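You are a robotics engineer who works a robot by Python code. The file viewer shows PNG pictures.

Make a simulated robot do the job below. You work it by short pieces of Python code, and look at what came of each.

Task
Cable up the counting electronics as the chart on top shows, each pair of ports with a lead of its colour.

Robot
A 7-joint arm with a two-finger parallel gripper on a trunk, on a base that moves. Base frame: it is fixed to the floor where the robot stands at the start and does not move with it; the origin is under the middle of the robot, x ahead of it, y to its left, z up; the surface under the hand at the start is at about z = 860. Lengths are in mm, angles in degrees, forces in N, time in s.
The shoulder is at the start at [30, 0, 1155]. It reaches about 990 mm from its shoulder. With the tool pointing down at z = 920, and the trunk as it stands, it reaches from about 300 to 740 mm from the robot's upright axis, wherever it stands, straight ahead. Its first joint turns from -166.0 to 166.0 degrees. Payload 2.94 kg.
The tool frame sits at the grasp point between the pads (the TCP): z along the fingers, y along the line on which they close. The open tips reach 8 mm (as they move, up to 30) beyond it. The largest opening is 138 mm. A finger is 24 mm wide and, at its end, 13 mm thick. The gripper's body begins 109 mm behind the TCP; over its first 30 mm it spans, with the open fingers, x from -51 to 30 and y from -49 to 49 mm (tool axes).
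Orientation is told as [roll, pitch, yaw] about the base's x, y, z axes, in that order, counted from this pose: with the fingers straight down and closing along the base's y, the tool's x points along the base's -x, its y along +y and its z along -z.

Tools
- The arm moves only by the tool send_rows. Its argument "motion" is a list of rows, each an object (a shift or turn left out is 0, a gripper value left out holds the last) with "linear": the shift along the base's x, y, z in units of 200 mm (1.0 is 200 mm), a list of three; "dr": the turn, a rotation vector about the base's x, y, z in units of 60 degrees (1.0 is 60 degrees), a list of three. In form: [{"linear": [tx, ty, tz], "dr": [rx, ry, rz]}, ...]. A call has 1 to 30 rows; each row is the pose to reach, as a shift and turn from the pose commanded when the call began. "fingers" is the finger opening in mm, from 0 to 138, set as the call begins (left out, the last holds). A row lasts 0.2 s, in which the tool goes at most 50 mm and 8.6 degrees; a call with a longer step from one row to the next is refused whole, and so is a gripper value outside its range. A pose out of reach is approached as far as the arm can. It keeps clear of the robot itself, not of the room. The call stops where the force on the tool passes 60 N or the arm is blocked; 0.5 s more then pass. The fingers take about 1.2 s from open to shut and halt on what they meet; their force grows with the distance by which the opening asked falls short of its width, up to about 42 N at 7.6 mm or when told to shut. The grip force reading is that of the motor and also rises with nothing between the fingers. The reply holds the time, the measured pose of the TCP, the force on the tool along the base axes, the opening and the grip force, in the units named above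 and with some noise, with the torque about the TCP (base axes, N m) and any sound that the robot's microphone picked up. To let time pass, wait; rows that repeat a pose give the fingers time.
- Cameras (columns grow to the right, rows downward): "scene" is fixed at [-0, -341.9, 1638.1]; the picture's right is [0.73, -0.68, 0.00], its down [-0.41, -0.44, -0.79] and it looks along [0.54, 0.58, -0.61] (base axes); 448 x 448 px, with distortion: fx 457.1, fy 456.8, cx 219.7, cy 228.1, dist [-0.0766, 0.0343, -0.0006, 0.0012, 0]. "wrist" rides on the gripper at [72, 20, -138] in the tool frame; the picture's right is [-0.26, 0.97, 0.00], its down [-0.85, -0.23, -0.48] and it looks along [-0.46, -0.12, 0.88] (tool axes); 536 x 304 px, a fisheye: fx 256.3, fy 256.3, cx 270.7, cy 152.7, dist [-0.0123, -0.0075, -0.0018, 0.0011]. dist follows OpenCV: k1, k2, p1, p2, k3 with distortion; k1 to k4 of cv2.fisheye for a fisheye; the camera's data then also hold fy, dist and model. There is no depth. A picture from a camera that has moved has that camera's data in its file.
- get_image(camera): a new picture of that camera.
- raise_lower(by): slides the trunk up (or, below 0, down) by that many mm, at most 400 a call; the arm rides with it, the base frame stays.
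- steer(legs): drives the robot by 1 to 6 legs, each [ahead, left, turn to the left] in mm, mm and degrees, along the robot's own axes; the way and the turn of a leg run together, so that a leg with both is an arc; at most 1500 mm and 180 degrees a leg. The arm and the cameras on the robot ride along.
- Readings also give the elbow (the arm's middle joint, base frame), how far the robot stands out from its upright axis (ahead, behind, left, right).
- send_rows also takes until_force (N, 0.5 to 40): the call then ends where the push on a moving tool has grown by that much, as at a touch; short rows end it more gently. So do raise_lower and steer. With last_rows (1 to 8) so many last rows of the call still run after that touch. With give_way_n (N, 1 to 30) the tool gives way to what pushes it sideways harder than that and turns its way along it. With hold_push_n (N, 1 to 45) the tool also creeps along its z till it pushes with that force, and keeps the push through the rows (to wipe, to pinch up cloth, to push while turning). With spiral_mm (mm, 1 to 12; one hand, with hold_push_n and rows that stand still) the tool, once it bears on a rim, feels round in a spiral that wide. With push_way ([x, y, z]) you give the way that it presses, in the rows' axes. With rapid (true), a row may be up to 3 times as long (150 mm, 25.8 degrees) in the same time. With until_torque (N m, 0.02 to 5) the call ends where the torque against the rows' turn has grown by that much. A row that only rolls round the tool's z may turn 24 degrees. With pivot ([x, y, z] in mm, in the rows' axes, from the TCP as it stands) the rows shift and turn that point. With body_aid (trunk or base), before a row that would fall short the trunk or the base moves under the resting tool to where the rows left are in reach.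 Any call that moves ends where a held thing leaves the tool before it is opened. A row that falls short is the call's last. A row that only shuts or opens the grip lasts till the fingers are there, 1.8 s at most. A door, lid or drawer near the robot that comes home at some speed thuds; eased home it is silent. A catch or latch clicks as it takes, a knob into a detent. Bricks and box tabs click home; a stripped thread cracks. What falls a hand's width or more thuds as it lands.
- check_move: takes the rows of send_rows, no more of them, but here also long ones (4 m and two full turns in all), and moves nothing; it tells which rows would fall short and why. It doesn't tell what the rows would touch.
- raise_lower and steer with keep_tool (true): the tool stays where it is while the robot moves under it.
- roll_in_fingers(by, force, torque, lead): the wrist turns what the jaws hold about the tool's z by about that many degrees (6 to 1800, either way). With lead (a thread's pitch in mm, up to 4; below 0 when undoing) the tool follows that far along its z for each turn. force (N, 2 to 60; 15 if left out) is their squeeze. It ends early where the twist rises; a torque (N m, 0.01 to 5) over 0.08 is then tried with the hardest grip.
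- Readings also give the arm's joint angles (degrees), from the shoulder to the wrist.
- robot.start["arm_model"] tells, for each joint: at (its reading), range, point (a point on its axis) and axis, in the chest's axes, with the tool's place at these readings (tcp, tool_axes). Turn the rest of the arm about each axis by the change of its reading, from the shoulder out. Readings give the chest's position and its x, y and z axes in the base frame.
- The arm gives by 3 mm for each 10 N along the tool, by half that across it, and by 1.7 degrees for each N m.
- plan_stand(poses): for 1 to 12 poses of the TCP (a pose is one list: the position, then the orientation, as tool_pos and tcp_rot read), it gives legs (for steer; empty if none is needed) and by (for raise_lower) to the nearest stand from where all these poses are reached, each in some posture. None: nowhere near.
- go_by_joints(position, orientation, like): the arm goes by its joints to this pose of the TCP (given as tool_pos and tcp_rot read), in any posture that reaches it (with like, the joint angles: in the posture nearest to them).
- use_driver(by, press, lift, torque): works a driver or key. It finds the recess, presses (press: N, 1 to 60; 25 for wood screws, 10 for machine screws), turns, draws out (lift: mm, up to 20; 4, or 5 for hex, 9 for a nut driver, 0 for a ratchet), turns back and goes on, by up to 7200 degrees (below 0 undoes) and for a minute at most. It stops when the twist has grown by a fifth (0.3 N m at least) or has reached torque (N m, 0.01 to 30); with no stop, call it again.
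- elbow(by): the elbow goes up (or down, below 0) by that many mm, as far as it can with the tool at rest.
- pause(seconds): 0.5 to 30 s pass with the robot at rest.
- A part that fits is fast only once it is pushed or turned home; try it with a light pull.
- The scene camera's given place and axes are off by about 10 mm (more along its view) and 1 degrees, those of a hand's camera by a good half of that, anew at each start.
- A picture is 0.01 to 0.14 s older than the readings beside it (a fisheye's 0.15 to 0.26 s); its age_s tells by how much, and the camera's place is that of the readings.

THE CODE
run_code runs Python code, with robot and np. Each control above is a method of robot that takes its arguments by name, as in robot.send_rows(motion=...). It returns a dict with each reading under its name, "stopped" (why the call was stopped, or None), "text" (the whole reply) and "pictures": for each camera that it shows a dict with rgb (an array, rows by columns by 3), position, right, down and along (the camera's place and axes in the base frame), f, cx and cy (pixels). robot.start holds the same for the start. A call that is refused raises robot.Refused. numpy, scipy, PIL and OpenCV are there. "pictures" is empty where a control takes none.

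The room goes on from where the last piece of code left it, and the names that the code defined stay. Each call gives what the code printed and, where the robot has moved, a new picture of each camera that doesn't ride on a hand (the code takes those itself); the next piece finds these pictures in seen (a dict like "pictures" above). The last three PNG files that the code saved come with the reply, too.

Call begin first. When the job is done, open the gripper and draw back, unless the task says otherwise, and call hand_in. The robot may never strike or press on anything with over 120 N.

Request:
begin()

```text
The code runs in /workdir/runs/start0.
t: 0.0
tool_pos: [441.4, -113.3, 1298.0]
tcp_rot: [-0.1, 0.1, 0.0]
wrist_force: [-0.3, -0.5, 0.4]
torque: [-0.05, 0.01, 0.04]
gripper_width: 138.1
grasp_force: 0.2
joint angles: [3.6, 7.7, -13.7, 77.8, 1.8, 94.7, -17.0]
elbow: [115.0, -11.5, 1508.2]
trunk travel left (down, up): [-375.0, 79.0]
robot x, y, heading: [2.8, 3.3, -0.2]
stands out: [493.0, 283.0, 283.0, 283.0]
chest position: [0.2, -0.4, 1155.5]
chest axes: [[1.0, 0.0, 0.0], [0.0, 1.0, 0.0], [0.0, 0.0, 1.0]]
at 0 s; pictures: scene
```

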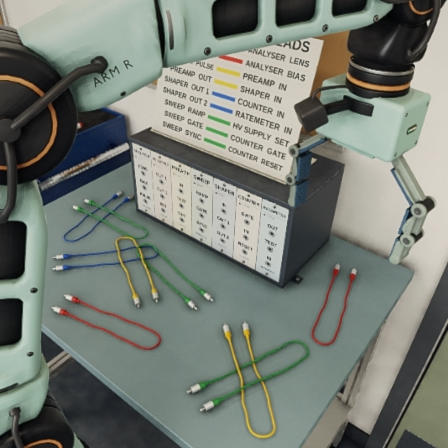

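```python
import cv2, json
from PIL import Image
print(robot.start.keys())
print(robot.start['arm_model'])
def save(p,name,scale=2):
    im=Image.fromarray(np.asarray(p['rgb']).astype(np.uint8))
    im=im.resize((int(im.width*scale),int(im.height*scale)),Image.LANCZOS)
    im.save(name)
r=robot.get_image(camera='wrist')
print(r['text'])
p=r['pictures']['wrist']
print({k:v for k,v in p.items() if k!='rgb'})
save(p,'w.png',2)
r=robot.get_image(camera='scene')
p=r['pictures']['scene']
print({k:v for k,v in p.items() if k!='rgb'})
save(p,'s.png',3)
```

```text
dict_keys(['stopped', 'text', 't', 'tool_pos', 'tcp_rot', 'wrist_force', 'torque', 'gripper_width', 'grasp_force', 'joint angles', 'elbow', 'trunk travel left (down, up)', 'robot x, y, heading', 'stands out', 'chest position', 'chest axes', 'pictures', 'arm_model'])
{'at': [3.58, 7.75, -13.7, 77.79, 1.83, 94.67, -17.02], 'range': [[-164.0, 164.0], [-84.0, 118.0], [-147.0, 147.0], [2.0, 147.0], [-164.0, 164.0], [-115.0, 115.0], [-172.0, 172.0]], 'point': [[30.0, 0.0, -140.0], [30.0, 0.0, 0.0], [44.5, -0.9, 107.0], [110.8, -13.2, 352.2], [215.2, -44.0, 395.4], [442.0, -113.4, 414.8], [442.0, -113.4, 344.8]], 'axis': [[0.0, 0.0, -1.0], [0.0625, 0.998, 0.0], [0.1345, -0.0084, 0.9909], [0.2949, 0.955, -0.0319], [0.9531, -0.2916, 0.0815], [0.2926, 0.9562, -0.0001], [0.0, -0.0001, -1.0]], 'slides': [False, False, False, False, False, False, False], 'tcp': [442.0, -113.4, 142.8], 'tool_axes': [[-1.0, -0.0001, 0.0], [-0.0001, 1.0, -0.0001], [0.0, -0.0001, -1.0]]}
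taken
{'position': array([ 369.6,  -94.7, 1436. ]), 'right': array([ 2.619e-01,  9.651e-01, -2.000e-04]), 'down': array([ 0.8489, -0.2303,  0.4759]), 'along': array([ 0.4592, -0.1248, -0.8795]), 'f': 256.3, 'cx': 270.7, 'cy': 152.7, 'fy': 256.3, 'dist': array([-0.0123, -0.0075, -0.0018,  0.0011]), 'model': 'fisheye', 'age_s': 0.196}
{'position': array([  -0. , -341.9, 1638.1]), 'right': array([ 0.7304, -0.683 ,  0.    ]), 'down': array([-0.415 , -0.4437, -0.7943]), 'along': array([ 0.5425,  0.5801, -0.6075]), 'f': 457.1, 'cx': 219.7, 'cy': 228.1, 'fy': 456.8, 'dist': array([-0.0766,  0.0343, -0.0006,  0.0012,  0.    ]), 'model': 'radial', 'age_s': 0.071}
at 0 s; pictures: w.png, s.png
```

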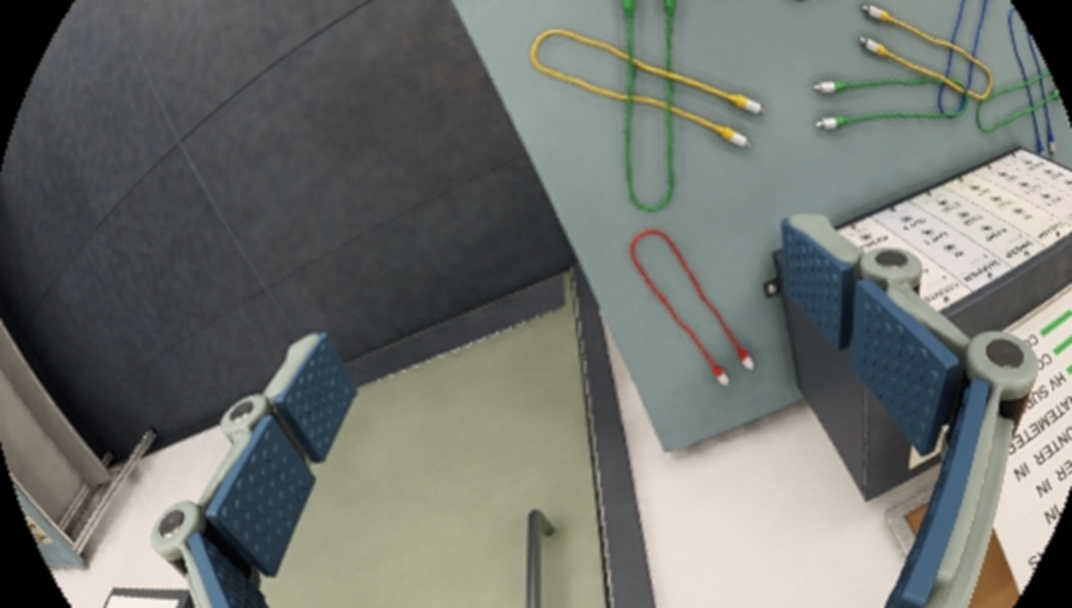

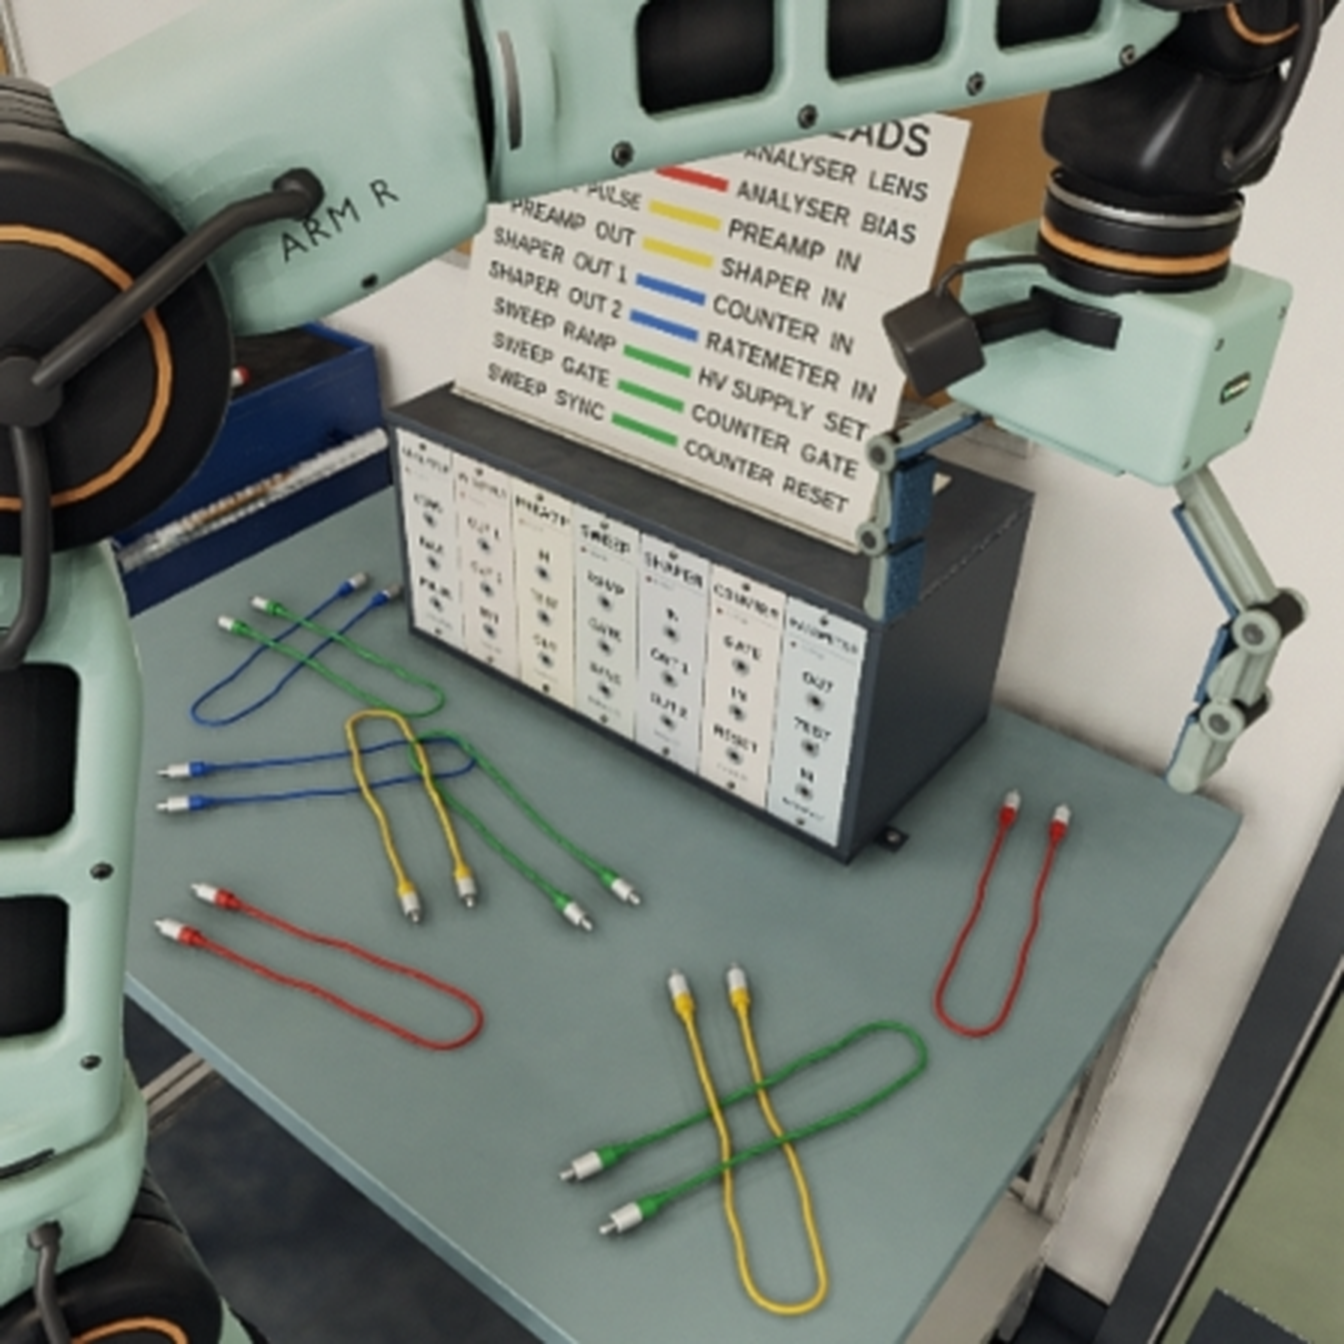

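```python
from scipy.spatial.transform import Rotation as Rot
def ray(p,u,v):
    K=np.array([[p['f'],0,p['cx']],[0,p.get('fy',p['f']),p['cy']],[0,0,1.]])
    pt=np.array([[[u,v]]],float)
    if p['model']=='fisheye':
        x,y=(u-p['cx'])/p['f'],(v-p['cy'])/p['fy']
        td=np.hypot(x,y); th=td; k=p['dist']
        for _ in range(20):
            th=td/(1+k[0]*th**2+k[1]*th**4+k[2]*th**6+k[3]*th**8)
        s=np.sin(th)/max(td,1e-9)
        d=np.array([x*s,y*s,np.cos(th)])
    else:
        q=cv2.undistortPoints(pt,K,np.array(p['dist'],float))[0,0]
        d=np.array([q[0],q[1],1]); d/=np.linalg.norm(d)
    return np.array(p['position'],float), d[0]*p['right']+d[1]*p['down']+d[2]*p['along']
def proj(p,X):
    X=np.atleast_2d(np.array(X,float))-p['position']
    x,y,z=X@p['right'],X@p['down'],X@p['along']
    if p['model']=='fisheye':
        r=np.hypot(x,y); th=np.arctan2(r,z); k=p['dist']
        td=th*(1+k[0]*th**2+k[1]*th**4+k[2]*th**6+k[3]*th**8)
        s=td/np.maximum(r,1e-9)
        return np.stack([p['cx']+p['f']*x*s,p['cy']+p['fy']*y*s],1)
    else:
        K=np.array([[p['f'],0,p['cx']],[0,p['fy'],p['cy']],[0,0,1.]])
        return cv2.projectPoints(np.stack([x,y,z],1),np.zeros(3),np.zeros(3),K,np.array(p['dist'],float))[0][:,0]
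def onplane(p,u,v,ax=2,val=860):
    o,d=ray(p,u,v); return o+d*(val-o[ax])/d[ax]
S0=p
np.set_printoptions(precision=1,suppress=True)
for n,(u,v) in dict(rackFL=(412,635),rackFR=(848,863),rackBR=(988,718),tabBR=(1243,820),tabF=(545,1340),tabF2=(125,985),tabR=(895,1340),
   red1a=(1012,803),red1b=(1061,815),y1a=(678,985),y1b=(737,978),g1a=(588,1165),g1b=(626,1218),r2a=(205,893),r2b=(172,930),y2a=(411,903),y2b=(466,888),g2a=(575,912),g2b=(622,889),
   b1a=(178,771),b1b=(178,804),g3a=(228,623),g3b=(260,604),b2a=(355,582),b2b=(393,592)).items():
    print(n,onplane(S0,u/3,v/3,2,865))
```

```text
rackFL [568.2 619.1 865. ]
rackFR [640.2 123.  865. ]
rackBR [872.8 157.  865. ]
tabBR [917.6 -70.7 865. ]
tabF [216.3 -13.8 865. ]
tabF2 [158.4 398.6 865. ]
tabR [ 363.7 -152.   865. ]
red1a [794.3  75.  865. ]
red1b [811.8  38.1 865. ]
y1a [455.6 125.4 865. ]
y1b [491.4 100.8 865. ]
g1a [310.6  57.1 865. ]
g1b [303.1  12.5 865. ]
r2a [247.8 442.5 865. ]
r2b [210.  424.5 865. ]
y2a [360.9 324.1 865. ]
y2b [401.8 308.1 865. ]
g2a [447.7 230.9 865. ]
g2b [490.2 224.5 865. ]
b1a [301.7 590.4 865. ]
b1b [281.5 551.6 865. ]
g3a [445.7 762.4 865. ]
g3b [486.4 770.3 865. ]
b2a [579.6 738.2 865. ]
b2b [597.8 695.4 865. ]
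at 0 s; pictures: none, as the robot has not moved
```

```python
R0=np.diag([-1.,1,-1])
def RPY(r,p,y): return Rot.from_euler('xyz',[r,p,y],degrees=True).as_matrix()@R0
def toRPY(R): return Rot.from_matrix(R@R0.T).as_euler('xyz',degrees=True)
ST={'r':robot.start}
def upd(r):
    if 'tool_pos' in r: ST['r']=r
    return r
def cur():
    r=ST['r']; return np.array(r['tool_pos'],float),RPY(*r['tcp_rot'])
def brief(r):
    print('t',r.get('t'),'pos',r.get('tool_pos'),'rot',r.get('tcp_rot'),'F',r.get('wrist_force'),'T',r.get('torque'),'w',r.get('gripper_width'),'gf',r.get('grasp_force'),'stop',r.get('stopped'))
def mkrows(dp,rv,step=40,astep=7,hold=0,nmin=1):
    n=int(max(nmin,np.ceil(np.linalg.norm(dp)/step),np.ceil(np.linalg.norm(rv)/astep)))
    rows=[{'linear':(np.array(dp)*i/n/200).tolist(),'dr':(np.array(rv)*i/n/60).tolist()} for i in range(1,n+1)]
    return rows+[rows[-1]]*hold
def delta(pos,R):
    p,Rc=cur()
    dp=np.zeros(3) if pos is None else np.array(pos,float)-p
    rv=np.zeros(3) if R is None else np.degrees(Rot.from_matrix(R@Rc.T).as_rotvec())
    return dp,rv
def goto(pos=None,R=None,step=40,astep=7,hold=0,quiet=False,**kw):
    while True:
        dp,rv=delta(pos,R)
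        n=max(np.ceil(np.linalg.norm(dp)/step),np.ceil(np.linalg.norm(rv)/astep))
        if n+hold>30:
            f=(28-hold)/n
            r=upd(robot.send_rows(motion=mkrows(dp*f,rv*f,step,astep),**kw))
            if r['stopped']: break
        else:
            r=upd(robot.send_rows(motion=mkrows(dp,rv,step,astep,hold),**kw)); break
    if not quiet or r['stopped']: brief(r)
    return r
def check(pos,R):
    dp,rv=delta(pos,R)
    r=robot.check_move(motion=mkrows(dp,rv,150,25)); print(r['text']); return r
def wimg(name=None,scale=2,flip=True):
    r=robot.get_image(camera='wrist'); p=r['pictures']['wrist']
    p['tcp'],p['R']=cur()
    if name:
        im=Image.fromarray(p['rgb'])
        if flip: im=im.rotate(180)
        im.resize((im.width*scale,im.height*scale),Image.LANCZOS).save(name)
    return p
check([430,250,1260],RPY(0,-55,15))
```

```text
every row is in reach
at 0 s; pictures: scene
```

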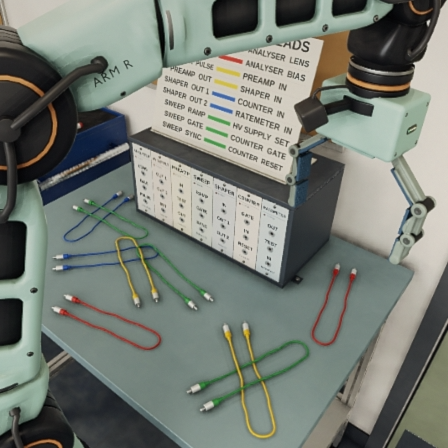

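```python
r=goto([450,280,1260],RPY(0,-55,20)); print(r['text'])
robot.pause(seconds=0.5)
W1=wimg('w.png',3)
```

```text
t 3.3 pos [448.0, 276.7, 1260.0] rot [-0.2, -55.1, 20.4] F [0.1, -0.2, -0.3] T [-0.02, -0.01, 0.03] w 138.1 gf 0.0 stop None
t: 3.3
tool_pos: [448.0, 276.7, 1260.0]
tcp_rot: [-0.2, -55.1, 20.4]
wrist_force: [0.1, -0.2, -0.3]
torque: [-0.02, -0.01, 0.03]
gripper_width: 138.1
grasp_force: 0.0
joint angles: [-28.7, -13.6, 12.7, 124.9, -44.7, 21.9, 57.3]
elbow: [-21.6, -15.8, 1510.0]
joints allow a turn about the tool's z of: [0.0, -240.0]
trunk travel left (down, up): [-375.0, 79.0]
robot x, y, heading: [2.8, 3.3, -0.2]
stands out: [489.0, 283.0, 358.0, 283.0]
chest position: [0.2, -0.6, 1155.5]
chest axes: [[1.0, 0.0, 0.0], [0.0, 1.0, 0.0002], [0.0, -0.0002, 1.0]]
at 4 s; pictures: scene, w.png
```

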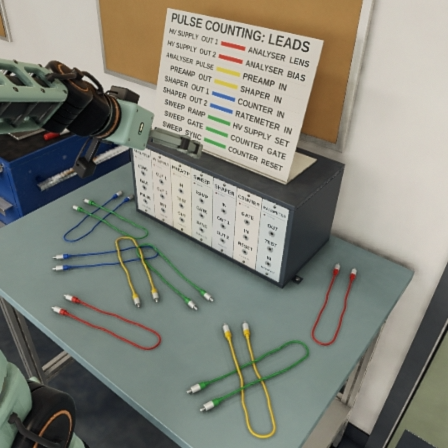

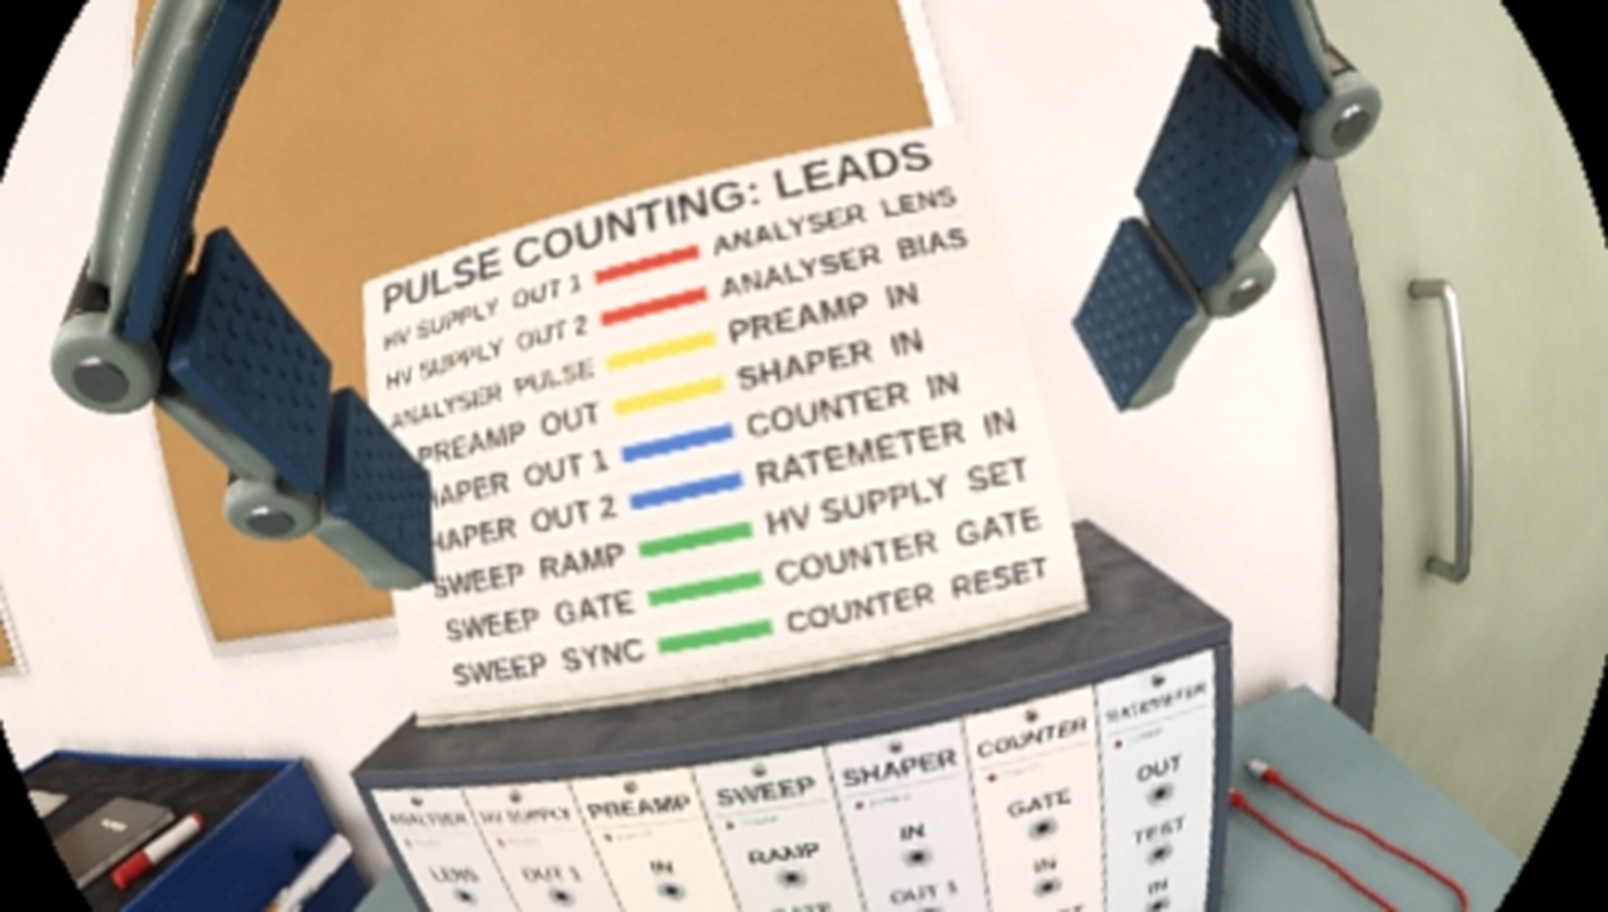

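```python
save(seen['scene'],'s.png',3); S1=seen['scene']
r=goto([470,330,1060],RPY(0,-45,20)); print(r['text'])
robot.pause(seconds=0.5)
W2=wimg('w.png',3)
```

```text
t 8.4 pos [472.0, 333.6, 1059.4] rot [-0.1, -45.3, 19.7] F [0.3, 0.4, -0.3] T [-0.02, -0.02, -0.02] w 138.1 gf 0.1 stop None
t: 8.4
tool_pos: [472.0, 333.6, 1059.4]
tcp_rot: [-0.1, -45.3, 19.7]
wrist_force: [0.3, 0.4, -0.3]
torque: [-0.02, -0.02, -0.02]
gripper_width: 138.1
grasp_force: 0.1
joint angles: [-163.0, -40.8, -101.4, 125.4, -105.1, 55.0, 103.9]
elbow: [270.6, -35.6, 1419.4]
joints allow a turn about the tool's z of: [80.0, -270.0]
trunk travel left (down, up): [-375.0, 79.0]
robot x, y, heading: [2.8, 3.3, -0.2]
stands out: [514.0, 283.0, 414.0, 283.0]
chest position: [0.5, 0.7, 1154.6]
chest axes: [[1.0, 0.0, -0.0001], [0.0, 1.0, -0.0001], [0.0001, 0.0001, 1.0]]
at 9 s; pictures: scene, s.png, w.png
```

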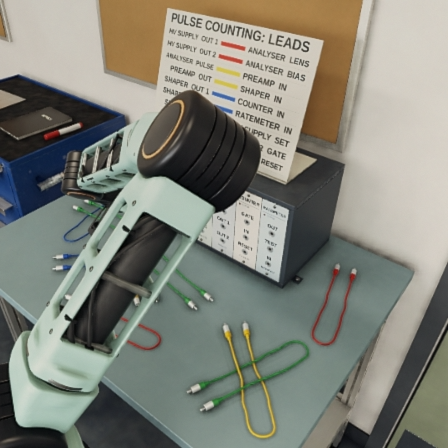

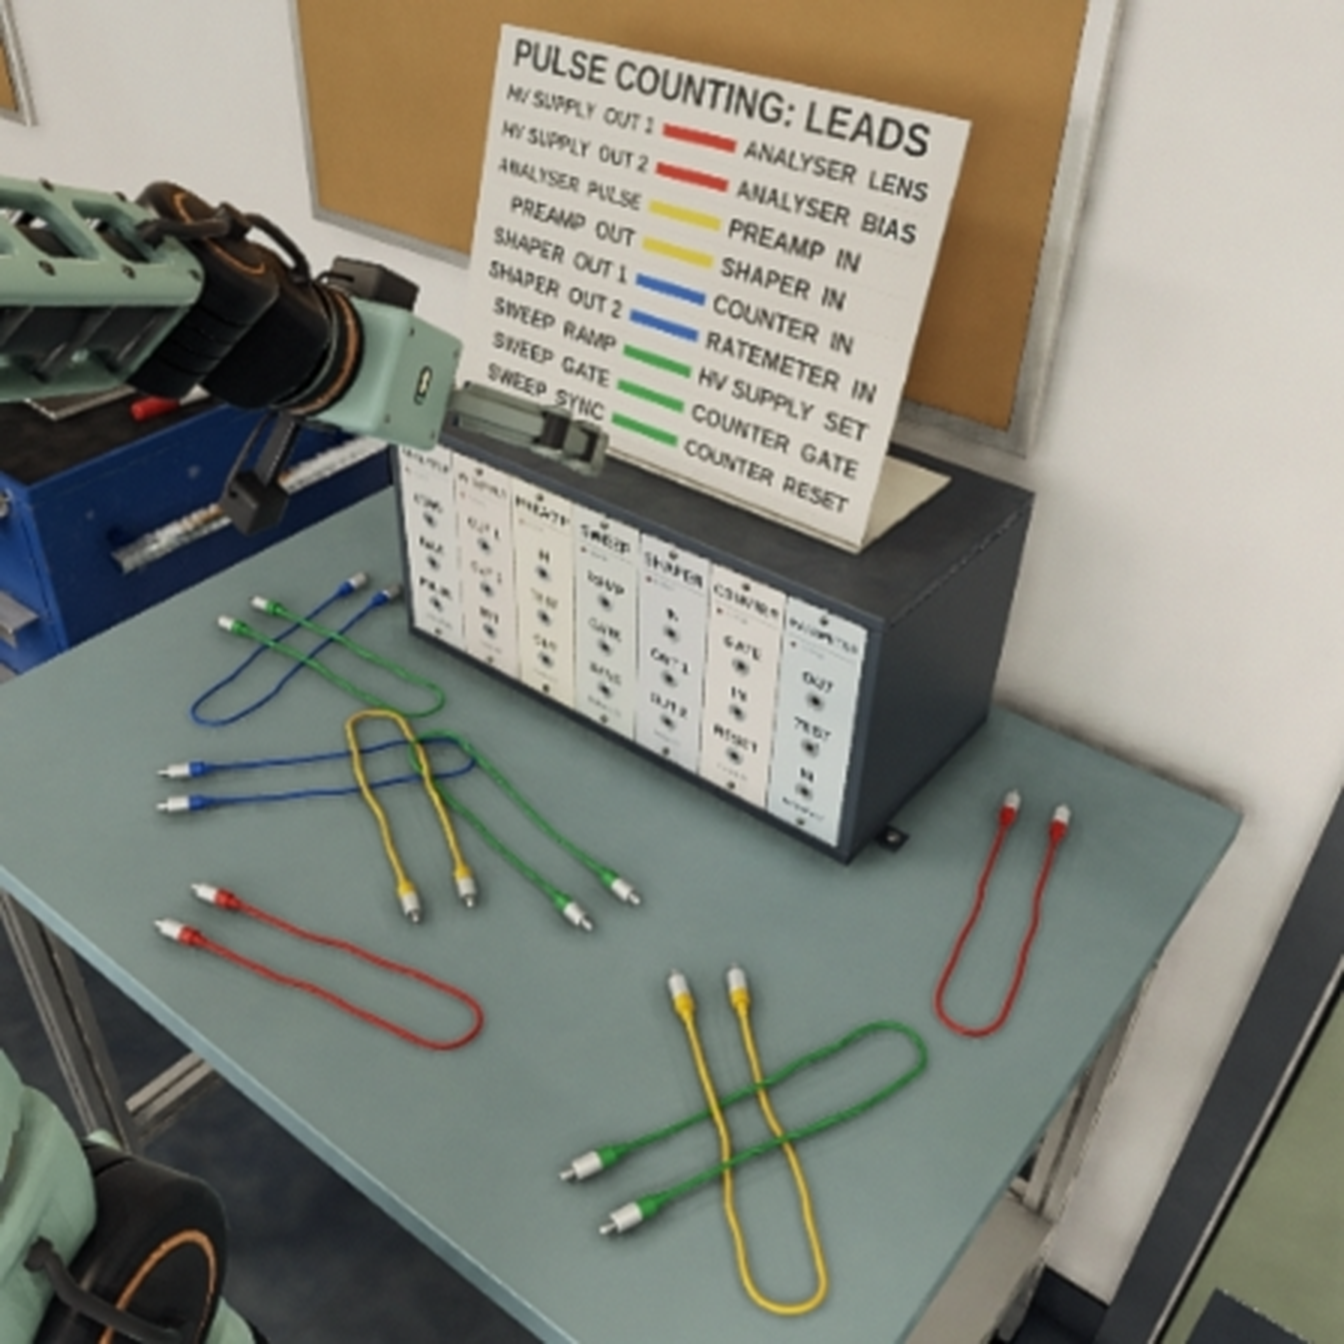

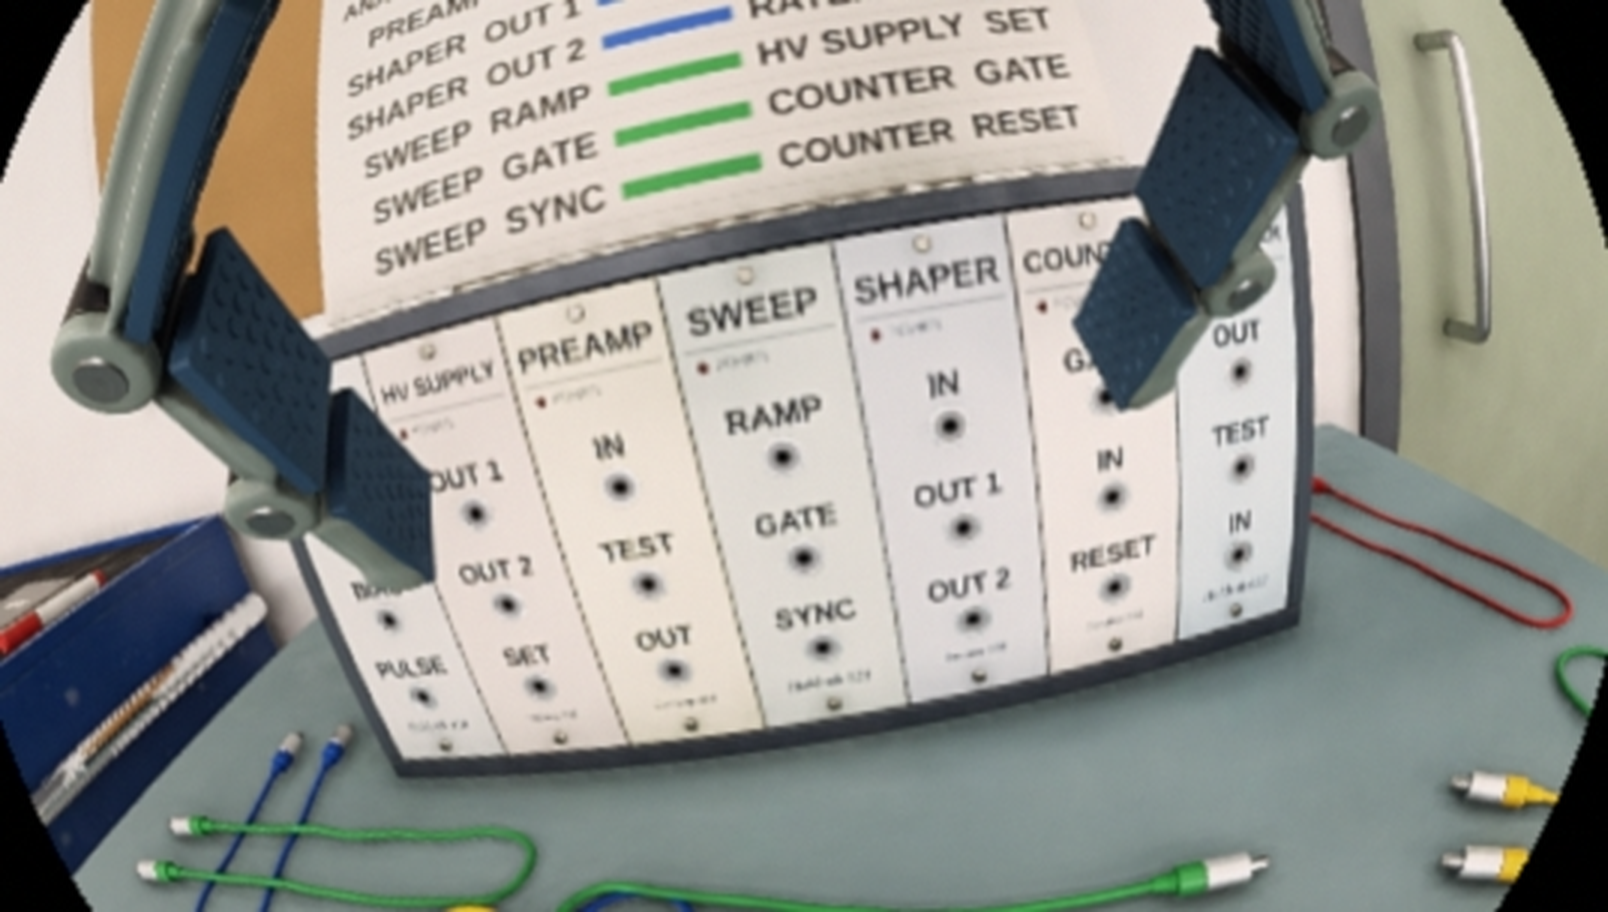

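```python
AM=robot.start['arm_model']
q0=np.array(AM['at']);PT=np.array(AM['point']);AX=np.array(AM['axis']);AX/=np.linalg.norm(AX,axis=1)[:,None]
RNG=np.array(AM['range']);TCP0=np.array(AM['tcp']);TA0=np.array(AM['tool_axes']).T
def rod(a,t):
    K=np.array([[0,-a[2],a[1]],[a[2],0,-a[0]],[-a[1],a[0],0]]);return np.eye(3)+np.sin(t)*K+(1-np.cos(t))*K@K
def fk(q,full=False):
    R=np.eye(3);t=np.zeros(3);P=[];A=[]
    for i in range(7):
        P.append(R@PT[i]+t);A.append(R@AX[i])
        Ri=rod(AX[i],np.radians(q[i]-q0[i])); t=R@(PT[i]-Ri@PT[i])+t; R=R@Ri
    if full: return R@TCP0+t,R@TA0,np.array(P),np.array(A)
    return R@TCP0+t,R@TA0
def chest():
    r=ST['r']; return np.array(r['chest position']),np.array(r['chest axes']).T
c,C=chest(); p_,R_=fk(ST['r']['joint angles']); print(c+C@p_,toRPY(C@R_))
def ik(pos,R,qi,ch=None,qpref=None,it=80):
    c,C=ch or chest(); pt=C.T@(np.array(pos,float)-c); Rt=C.T@R
    q=np.array(qi,float); lo=RNG[:,0]+4; hi=RNG[:,1]-4; mid=RNG.mean(1); half=(RNG[:,1]-RNG[:,0])/2
    for k in range(it):
        p,Rr,P,A=fk(q,True)
        e=np.r_[(pt-p)/300,Rot.from_matrix(Rt@Rr.T).as_rotvec()]
        J=np.vstack([np.cross(A,p-P).T/300,A.T])
        Ji=J.T@np.linalg.inv(J@J.T+1e-3*np.eye(6))
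        g=-((q-mid)/half)**5*0.3
        if qpref is not None: g=g+np.radians(np.array(qpref)-q)*0.1
        if k>it-12: g=g*0
        dq=Ji@e+(np.eye(7)-Ji@J)@g
        m=np.abs(dq).max(); dq*=min(1,0.3/max(m,1e-9))
        q=np.clip(q+np.degrees(dq),lo,hi)
    p,Rr,P,A=fk(q,True)
    err=np.linalg.norm(pt-p)+5*np.degrees(np.linalg.norm(Rot.from_matrix(Rt@Rr.T).as_rotvec()))
    return q,err,c+C@P[3]
def mkch(x,y,h,z=1155): return np.array([x,y,z],float),Rot.from_euler('z',h,degrees=True).as_matrix()
for ch in [mkch(-110,270,8),mkch(-60,280,8),mkch(-110,270,8,1050)]:
  for P in [(550,580,920),(580,370,970),(610,160,1020)]:
    for pit in (-35,-45):
      print(P,pit,*ik(P,RPY(0,pit,8),[0,20,0,100,0,30,0],ch))
print(onplane(S1,0/3,880/3,2,860),onplane(S1,0/3,695/3,2,860),onplane(S1,140/3,1160/3,2,0),onplane(S1,1030/3,1290/3,2,0))
```

```text
[ 474.4  333.2 1059.6] [ -0.1 -45.3  19.6]
(550, 580, 920) -35 [-34.7  48.8 -17.3  89.  -10.1  11.8  36.2] 1.5291164955367656e-13 [ 141.4  465.2 1367.4]
(550, 580, 920) -45 [-47.1  52.  -31.4  96.8  -2.3  -3.6  37.6] 3.7108451900842387e-13 [ 107.   511.4 1353.5]
(580, 370, 970) -35 [-0.6 37.1 -0.3 99.1 -0.2  8.8  0.6] 2.347574566588245e-13 [ 161.2  310.3 1421.7]
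(580, 370, 970) -45 [ -0.9  36.3  -0.6 107.5  -0.1  -8.9   0.6] 2.8091669270745747e-13 [ 157.7  310.9 1424.7]
(610, 160, 1020) -35 [ 30.8  38.4  12.4  87.6  14.2  22.7 -34.8] 1.02398030067739e-13 [ 153.   184.2 1416.2]
(610, 160, 1020) -45 [ 45.   39.5  29.2  96.8  14.6   6.5 -42.4] 2.7551442074020577e-13 [ 131.2  135.7 1413.6]
(550, 580, 920) -35 [-41.5  44.2 -22.2 100.5 -10.2   6.2  39.2] 3.481772927008151e-13 [ 157.6  483.8 1390.8]
(550, 580, 920) -45 [-54.1  48.8 -35.3 107.4   1.   -8.5  37.1] 2.9388769146489367e-13 [ 122.6  530.5 1371.1]
(580, 370, 970) -35 [ -0.   31.2  -0.  110.3  -0.    3.5   0. ] 1.767761314649045e-13 [ 183.2  314.2 1445.3]
(580, 370, 970) -45 [ -0.   31.1  -0.  118.1  -0.  -14.2   0. ] 3.269274595495068e-13 [ 183.   314.2 1445.4]
(610, 160, 1020) -35 [ 37.4  32.7  16.8  98.6  17.3  18.6 -40.6] 2.738275340578883e-13 [ 168.1  183.8 1440.2]
(610, 160, 1020) -45 [ 55.7  36.2  37.6 106.9  14.7   2.8 -46.1] 2.5060122394150287e-13 [ 143.   124.7 1429.4]
(550, 580, 920) -35 [-31.4  38.2 -12.4  87.1 -14.5  23.6  35.4] 2.5184972602246857e-13 [ 116.9  426.4 1312.1]
(550, 580, 920) -45 [-45.6  39.2 -29.2  96.3 -15.6   7.5  43.6] 2.9201654589107e-13 [  82.   466.2 1309.9]
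(580, 370, 970) -35 [-0.5 27.8 -0.2 94.8 -0.3 22.4  0.6] 3.330743175838384e-13 [ 115.5  303.2 1352.6]
(580, 370, 970) -45 [ -0.8  25.3  -0.6 104.7  -0.4   5.    0.8] 2.6581098735096817e-13 [ 102.2  302.2 1360.9]
(610, 160, 1020) -35 [ 27.3  31.2   7.5  80.7  14.5  36.4 -31.3] 3.4314184753746756e-13 [ 124.7  207.1 1340.2]
(610, 160, 1020) -45 [ 38.   28.8  19.4  91.6  22.5  20.7 -42.6] 9.309250162981585e-14 [  99.9  183.2 1350. ]
[133.3 572.9 860. ] [230.1 812.5 860. ] [208.5 923.9   0. ] [944.5 -15.7   0. ]
at 9 s; pictures: none, as the robot has not moved
```

```python
def gj(pos,R,like=None,qpref=None):
    if like is None:
        c,C=chest(); d=C.T@(np.array(pos)-c); az=np.degrees(np.arctan2(d[1],d[0]))
        best=None
        for q7 in (0,-90,90):
          for q6 in (30,70):
            q,err,el=ik(pos,R,[-az,25,0,100,0,q6,q7],qpref=qpref)
            sc=err*10+np.sum(((q-RNG.mean(1))/(RNG[:,1]-RNG[:,0])*2)**4)+abs(q[2])/200
            if best is None or sc<best[0]: best=(sc,q,err)
        like=best[1]; print('like',like,'err',round(best[2],1))
    r=upd(robot.go_by_joints(position=[float(x) for x in pos],orientation=[float(x) for x in toRPY(R)],like=[float(x) for x in like]))
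    brief(r); print('q',r['joint angles']); return r
goto([420,300,1180],RPY(0,-35,20))
gj([440,100,1180],RPY(0,-20,8))
r=upd(robot.steer(legs=[[-110,0,0],[0,270,8]])); print(r['text'])
```

```text
t 10.2 pos [424.0, 301.5, 1177.3] rot [0.6, -34.7, 19.9] F [-0.1, 0.2, -0.6] T [0.02, 0.04, -0.02] w 138.1 gf 0.0 stop None
like [-14.6  -7.6   0.5 116.4  -3.   51.4   8.6] err 0.0
t 15.1 pos [440.6, 99.5, 1180.8] rot [0.0, -20.1, 8.2] F [-0.4, 0.0, 0.0] T [-0.02, 0.0, 0.01] w 138.1 gf 0.1 stop None
q [-17.3, -7.6, -1.8, 116.3, -3.5, 51.4, 8.9]
t: 18.9
tool_pos: [289.0, 432.0, 1181.4]
tcp_rot: [-0.1, -20.1, 16.4]
wrist_force: [0.4, -0.4, 0.4]
torque: [0.02, 0.01, 0.02]
gripper_width: 138.1
grasp_force: 0.1
joint angles: [-17.3, -7.6, -1.8, 116.3, -3.6, 51.3, 9.0]
elbow: [-116.9, 267.7, 1515.1]
trunk travel left (down, up): [-375.0, 79.0]
robot x, y, heading: [-132.2, 270.6, 8.0]
stands out: [466.0, 283.0, 283.0, 283.0]
chest position: [-132.4, 272.7, 1154.4]
chest axes: [[0.9898, 0.1422, 0.0], [-0.1422, 0.9898, 0.0004], [0.0, -0.0004, 1.0]]
at 19 s; pictures: scene
```

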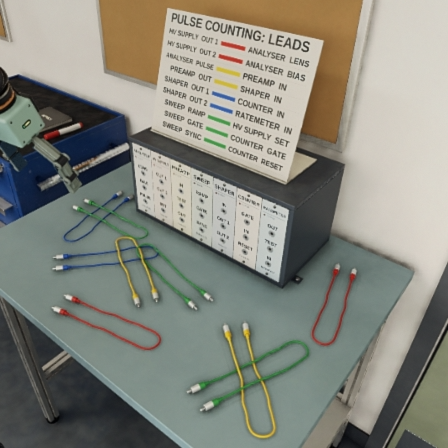

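```python
r=upd(robot.raise_lower(by=-80)); brief(r)
CAL=[]
def shot(name=None,scale=2):
    upd(robot.pause(seconds=0.5)); return wimg(name,scale)
for P,o in [((480,360,1000),(0,-45,15)),((500,480,1000),(0,-40,25)),((520,250,1000),(0,-40,5)),((500,370,1050),(0,-30,0))]:
    r=goto(P,RPY(*o)); print(r['joint angles'])
    CAL.append(shot())
def montage(ps,name,scale=1.5,cols=2):
    ims=[cv2.resize(np.ascontiguousarray(p['rgb'][::-1,::-1]),None,fx=scale,fy=scale,interpolation=cv2.INTER_CUBIC) for p in ps]
    while len(ims)%cols: ims.append(ims[0]*0)
    Image.fromarray(np.vstack([np.hstack(ims[i:i+cols]) for i in range(0,len(ims),cols)])).save(name)
montage(CAL,'m.png')
```

```text
t 20.5 pos [288.8, 433.5, 1100.1] rot [0.0, -20.2, 16.4] F [1.0, -0.5, 0.4] T [-0.02, -0.02, 0.01] w 138.1 gf 0.1 stop None
t 22.4 pos [475.8, 361.4, 995.2] rot [-0.1, -44.8, 15.0] F [0.0, 0.3, -0.6] T [-0.04, -0.04, -0.03] w 138.1 gf 0.0 stop None
[25.5, 16.3, 25.3, 120.4, 44.3, 0.7, -54.7]
t 24.2 pos [504.6, 480.2, 1003.3] rot [-0.3, -39.9, 25.3] F [0.2, 0.0, -0.2] T [-0.02, 0.03, -0.04] w 138.1 gf 0.1 stop None
[-13.3, 22.4, -6.4, 104.7, 30.6, 15.4, -35.6]
t 26.3 pos [522.7, 248.5, 999.3] rot [0.2, -40.0, 4.9] F [-0.3, -0.1, 1.2] T [0.03, -0.01, 0.04] w 138.1 gf 0.0 stop None
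[6.9, 20.9, -8.1, 107.7, 39.7, 15.4, -45.5]
t 28.0 pos [495.8, 369.9, 1053.9] rot [0.3, -30.3, -0.6] F [-0.3, -0.1, -0.2] T [0.02, -0.01, 0.02] w 138.1 gf 0.1 stop None
[-30.6, 20.3, -34.3, 97.6, 11.4, 35.6, 2.2]
at 28 s; pictures: scene, m.png
```

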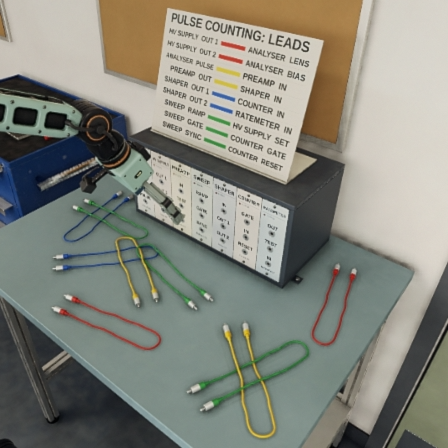

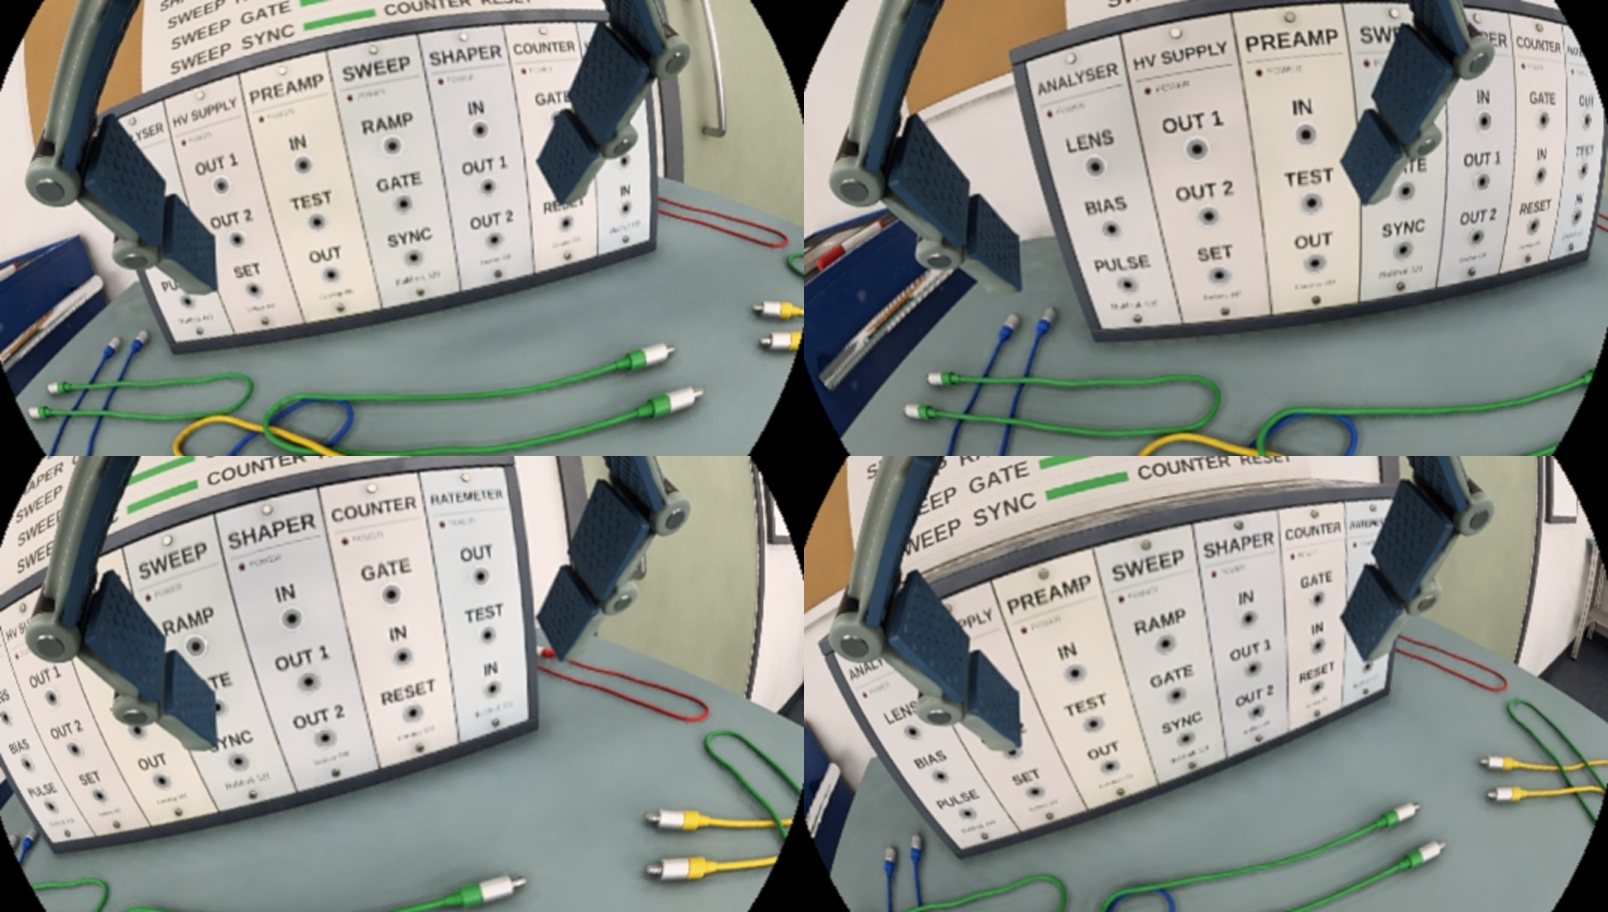

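```python
def unflip(x,y,scale=1.5,ox=0,oy=0): return (535-((x-ox+0.5)/scale-0.5), 303-((y-oy+0.5)/scale-0.5))
def tri(obs):
    A=np.zeros((3,3));b=np.zeros(3)
    for p,(u,v) in obs:
        o,d=ray(p,u,v);d=d/np.linalg.norm(d);M=np.eye(3)-np.outer(d,d);A+=M;b+=M@o
    return np.linalg.solve(A,b)
a=tri([(CAL[0],unflip(221,185)),(CAL[1],unflip(1196,148,ox=804)),(CAL[2],unflip(51,697,oy=456))])
b=tri([(CAL[0],unflip(494,239)),(CAL[1],unflip(1476,237,ox=804)),(CAL[2],unflip(325,737,oy=456)),(CAL[3],unflip(1256,711,ox=804,oy=456))])
print(a,b)
ex=(b-a);ex[2]=0;ex/=3
G0=np.array([[a+ex*(i-1)+np.array([0,0,(b[2]-a[2])/2*j]) for j in range(3)] for i in range(7)])
for P,o,f in [((520,400,980),(25,-40,15),0),((520,330,980),(-25,-40,15),0),((520,540,990),(0,-35,8),0),((560,200,990),(0,-35,8),0),((540,370,980),(0,-35,8),0)]:
    r=goto(P,RPY(*o),fingers=f); 
    CAL.append(shot())
montage(CAL[4:],'m.png')
```

```text
[ 587.6  501.4 1017.7] [623.3 301.8 928.3]
t 30.1 pos [520.3, 398.8, 980.4] rot [24.6, -40.0, 15.5] F [0.0, -0.5, 0.8] T [-0.02, 0.01, 0.0] w 0.0 gf 30.6 stop None
t 33.2 pos [521.5, 329.4, 975.7] rot [-24.6, -40.2, 14.6] F [0.2, 0.0, -0.4] T [0.02, 0.03, -0.02] w 0.0 gf 31.3 stop None
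t 35.5 pos [521.1, 538.0, 988.6] rot [-0.5, -35.2, 8.3] F [0.0, -0.9, -0.6] T [0.0, 0.01, 0.03] w 0.0 gf 31.2 stop None
t 38.4 pos [557.7, 202.9, 995.9] rot [0.1, -34.9, 8.1] F [0.5, 0.2, 0.0] T [0.02, -0.01, -0.01] w 0.0 gf 30.7 stop None
t 40.5 pos [540.1, 372.4, 975.9] rot [-0.2, -35.0, 8.1] F [0.9, 0.2, -0.7] T [-0.01, -0.01, 0.03] w 0.0 gf 30.5 stop None
at 41 s; pictures: scene, m.png
```

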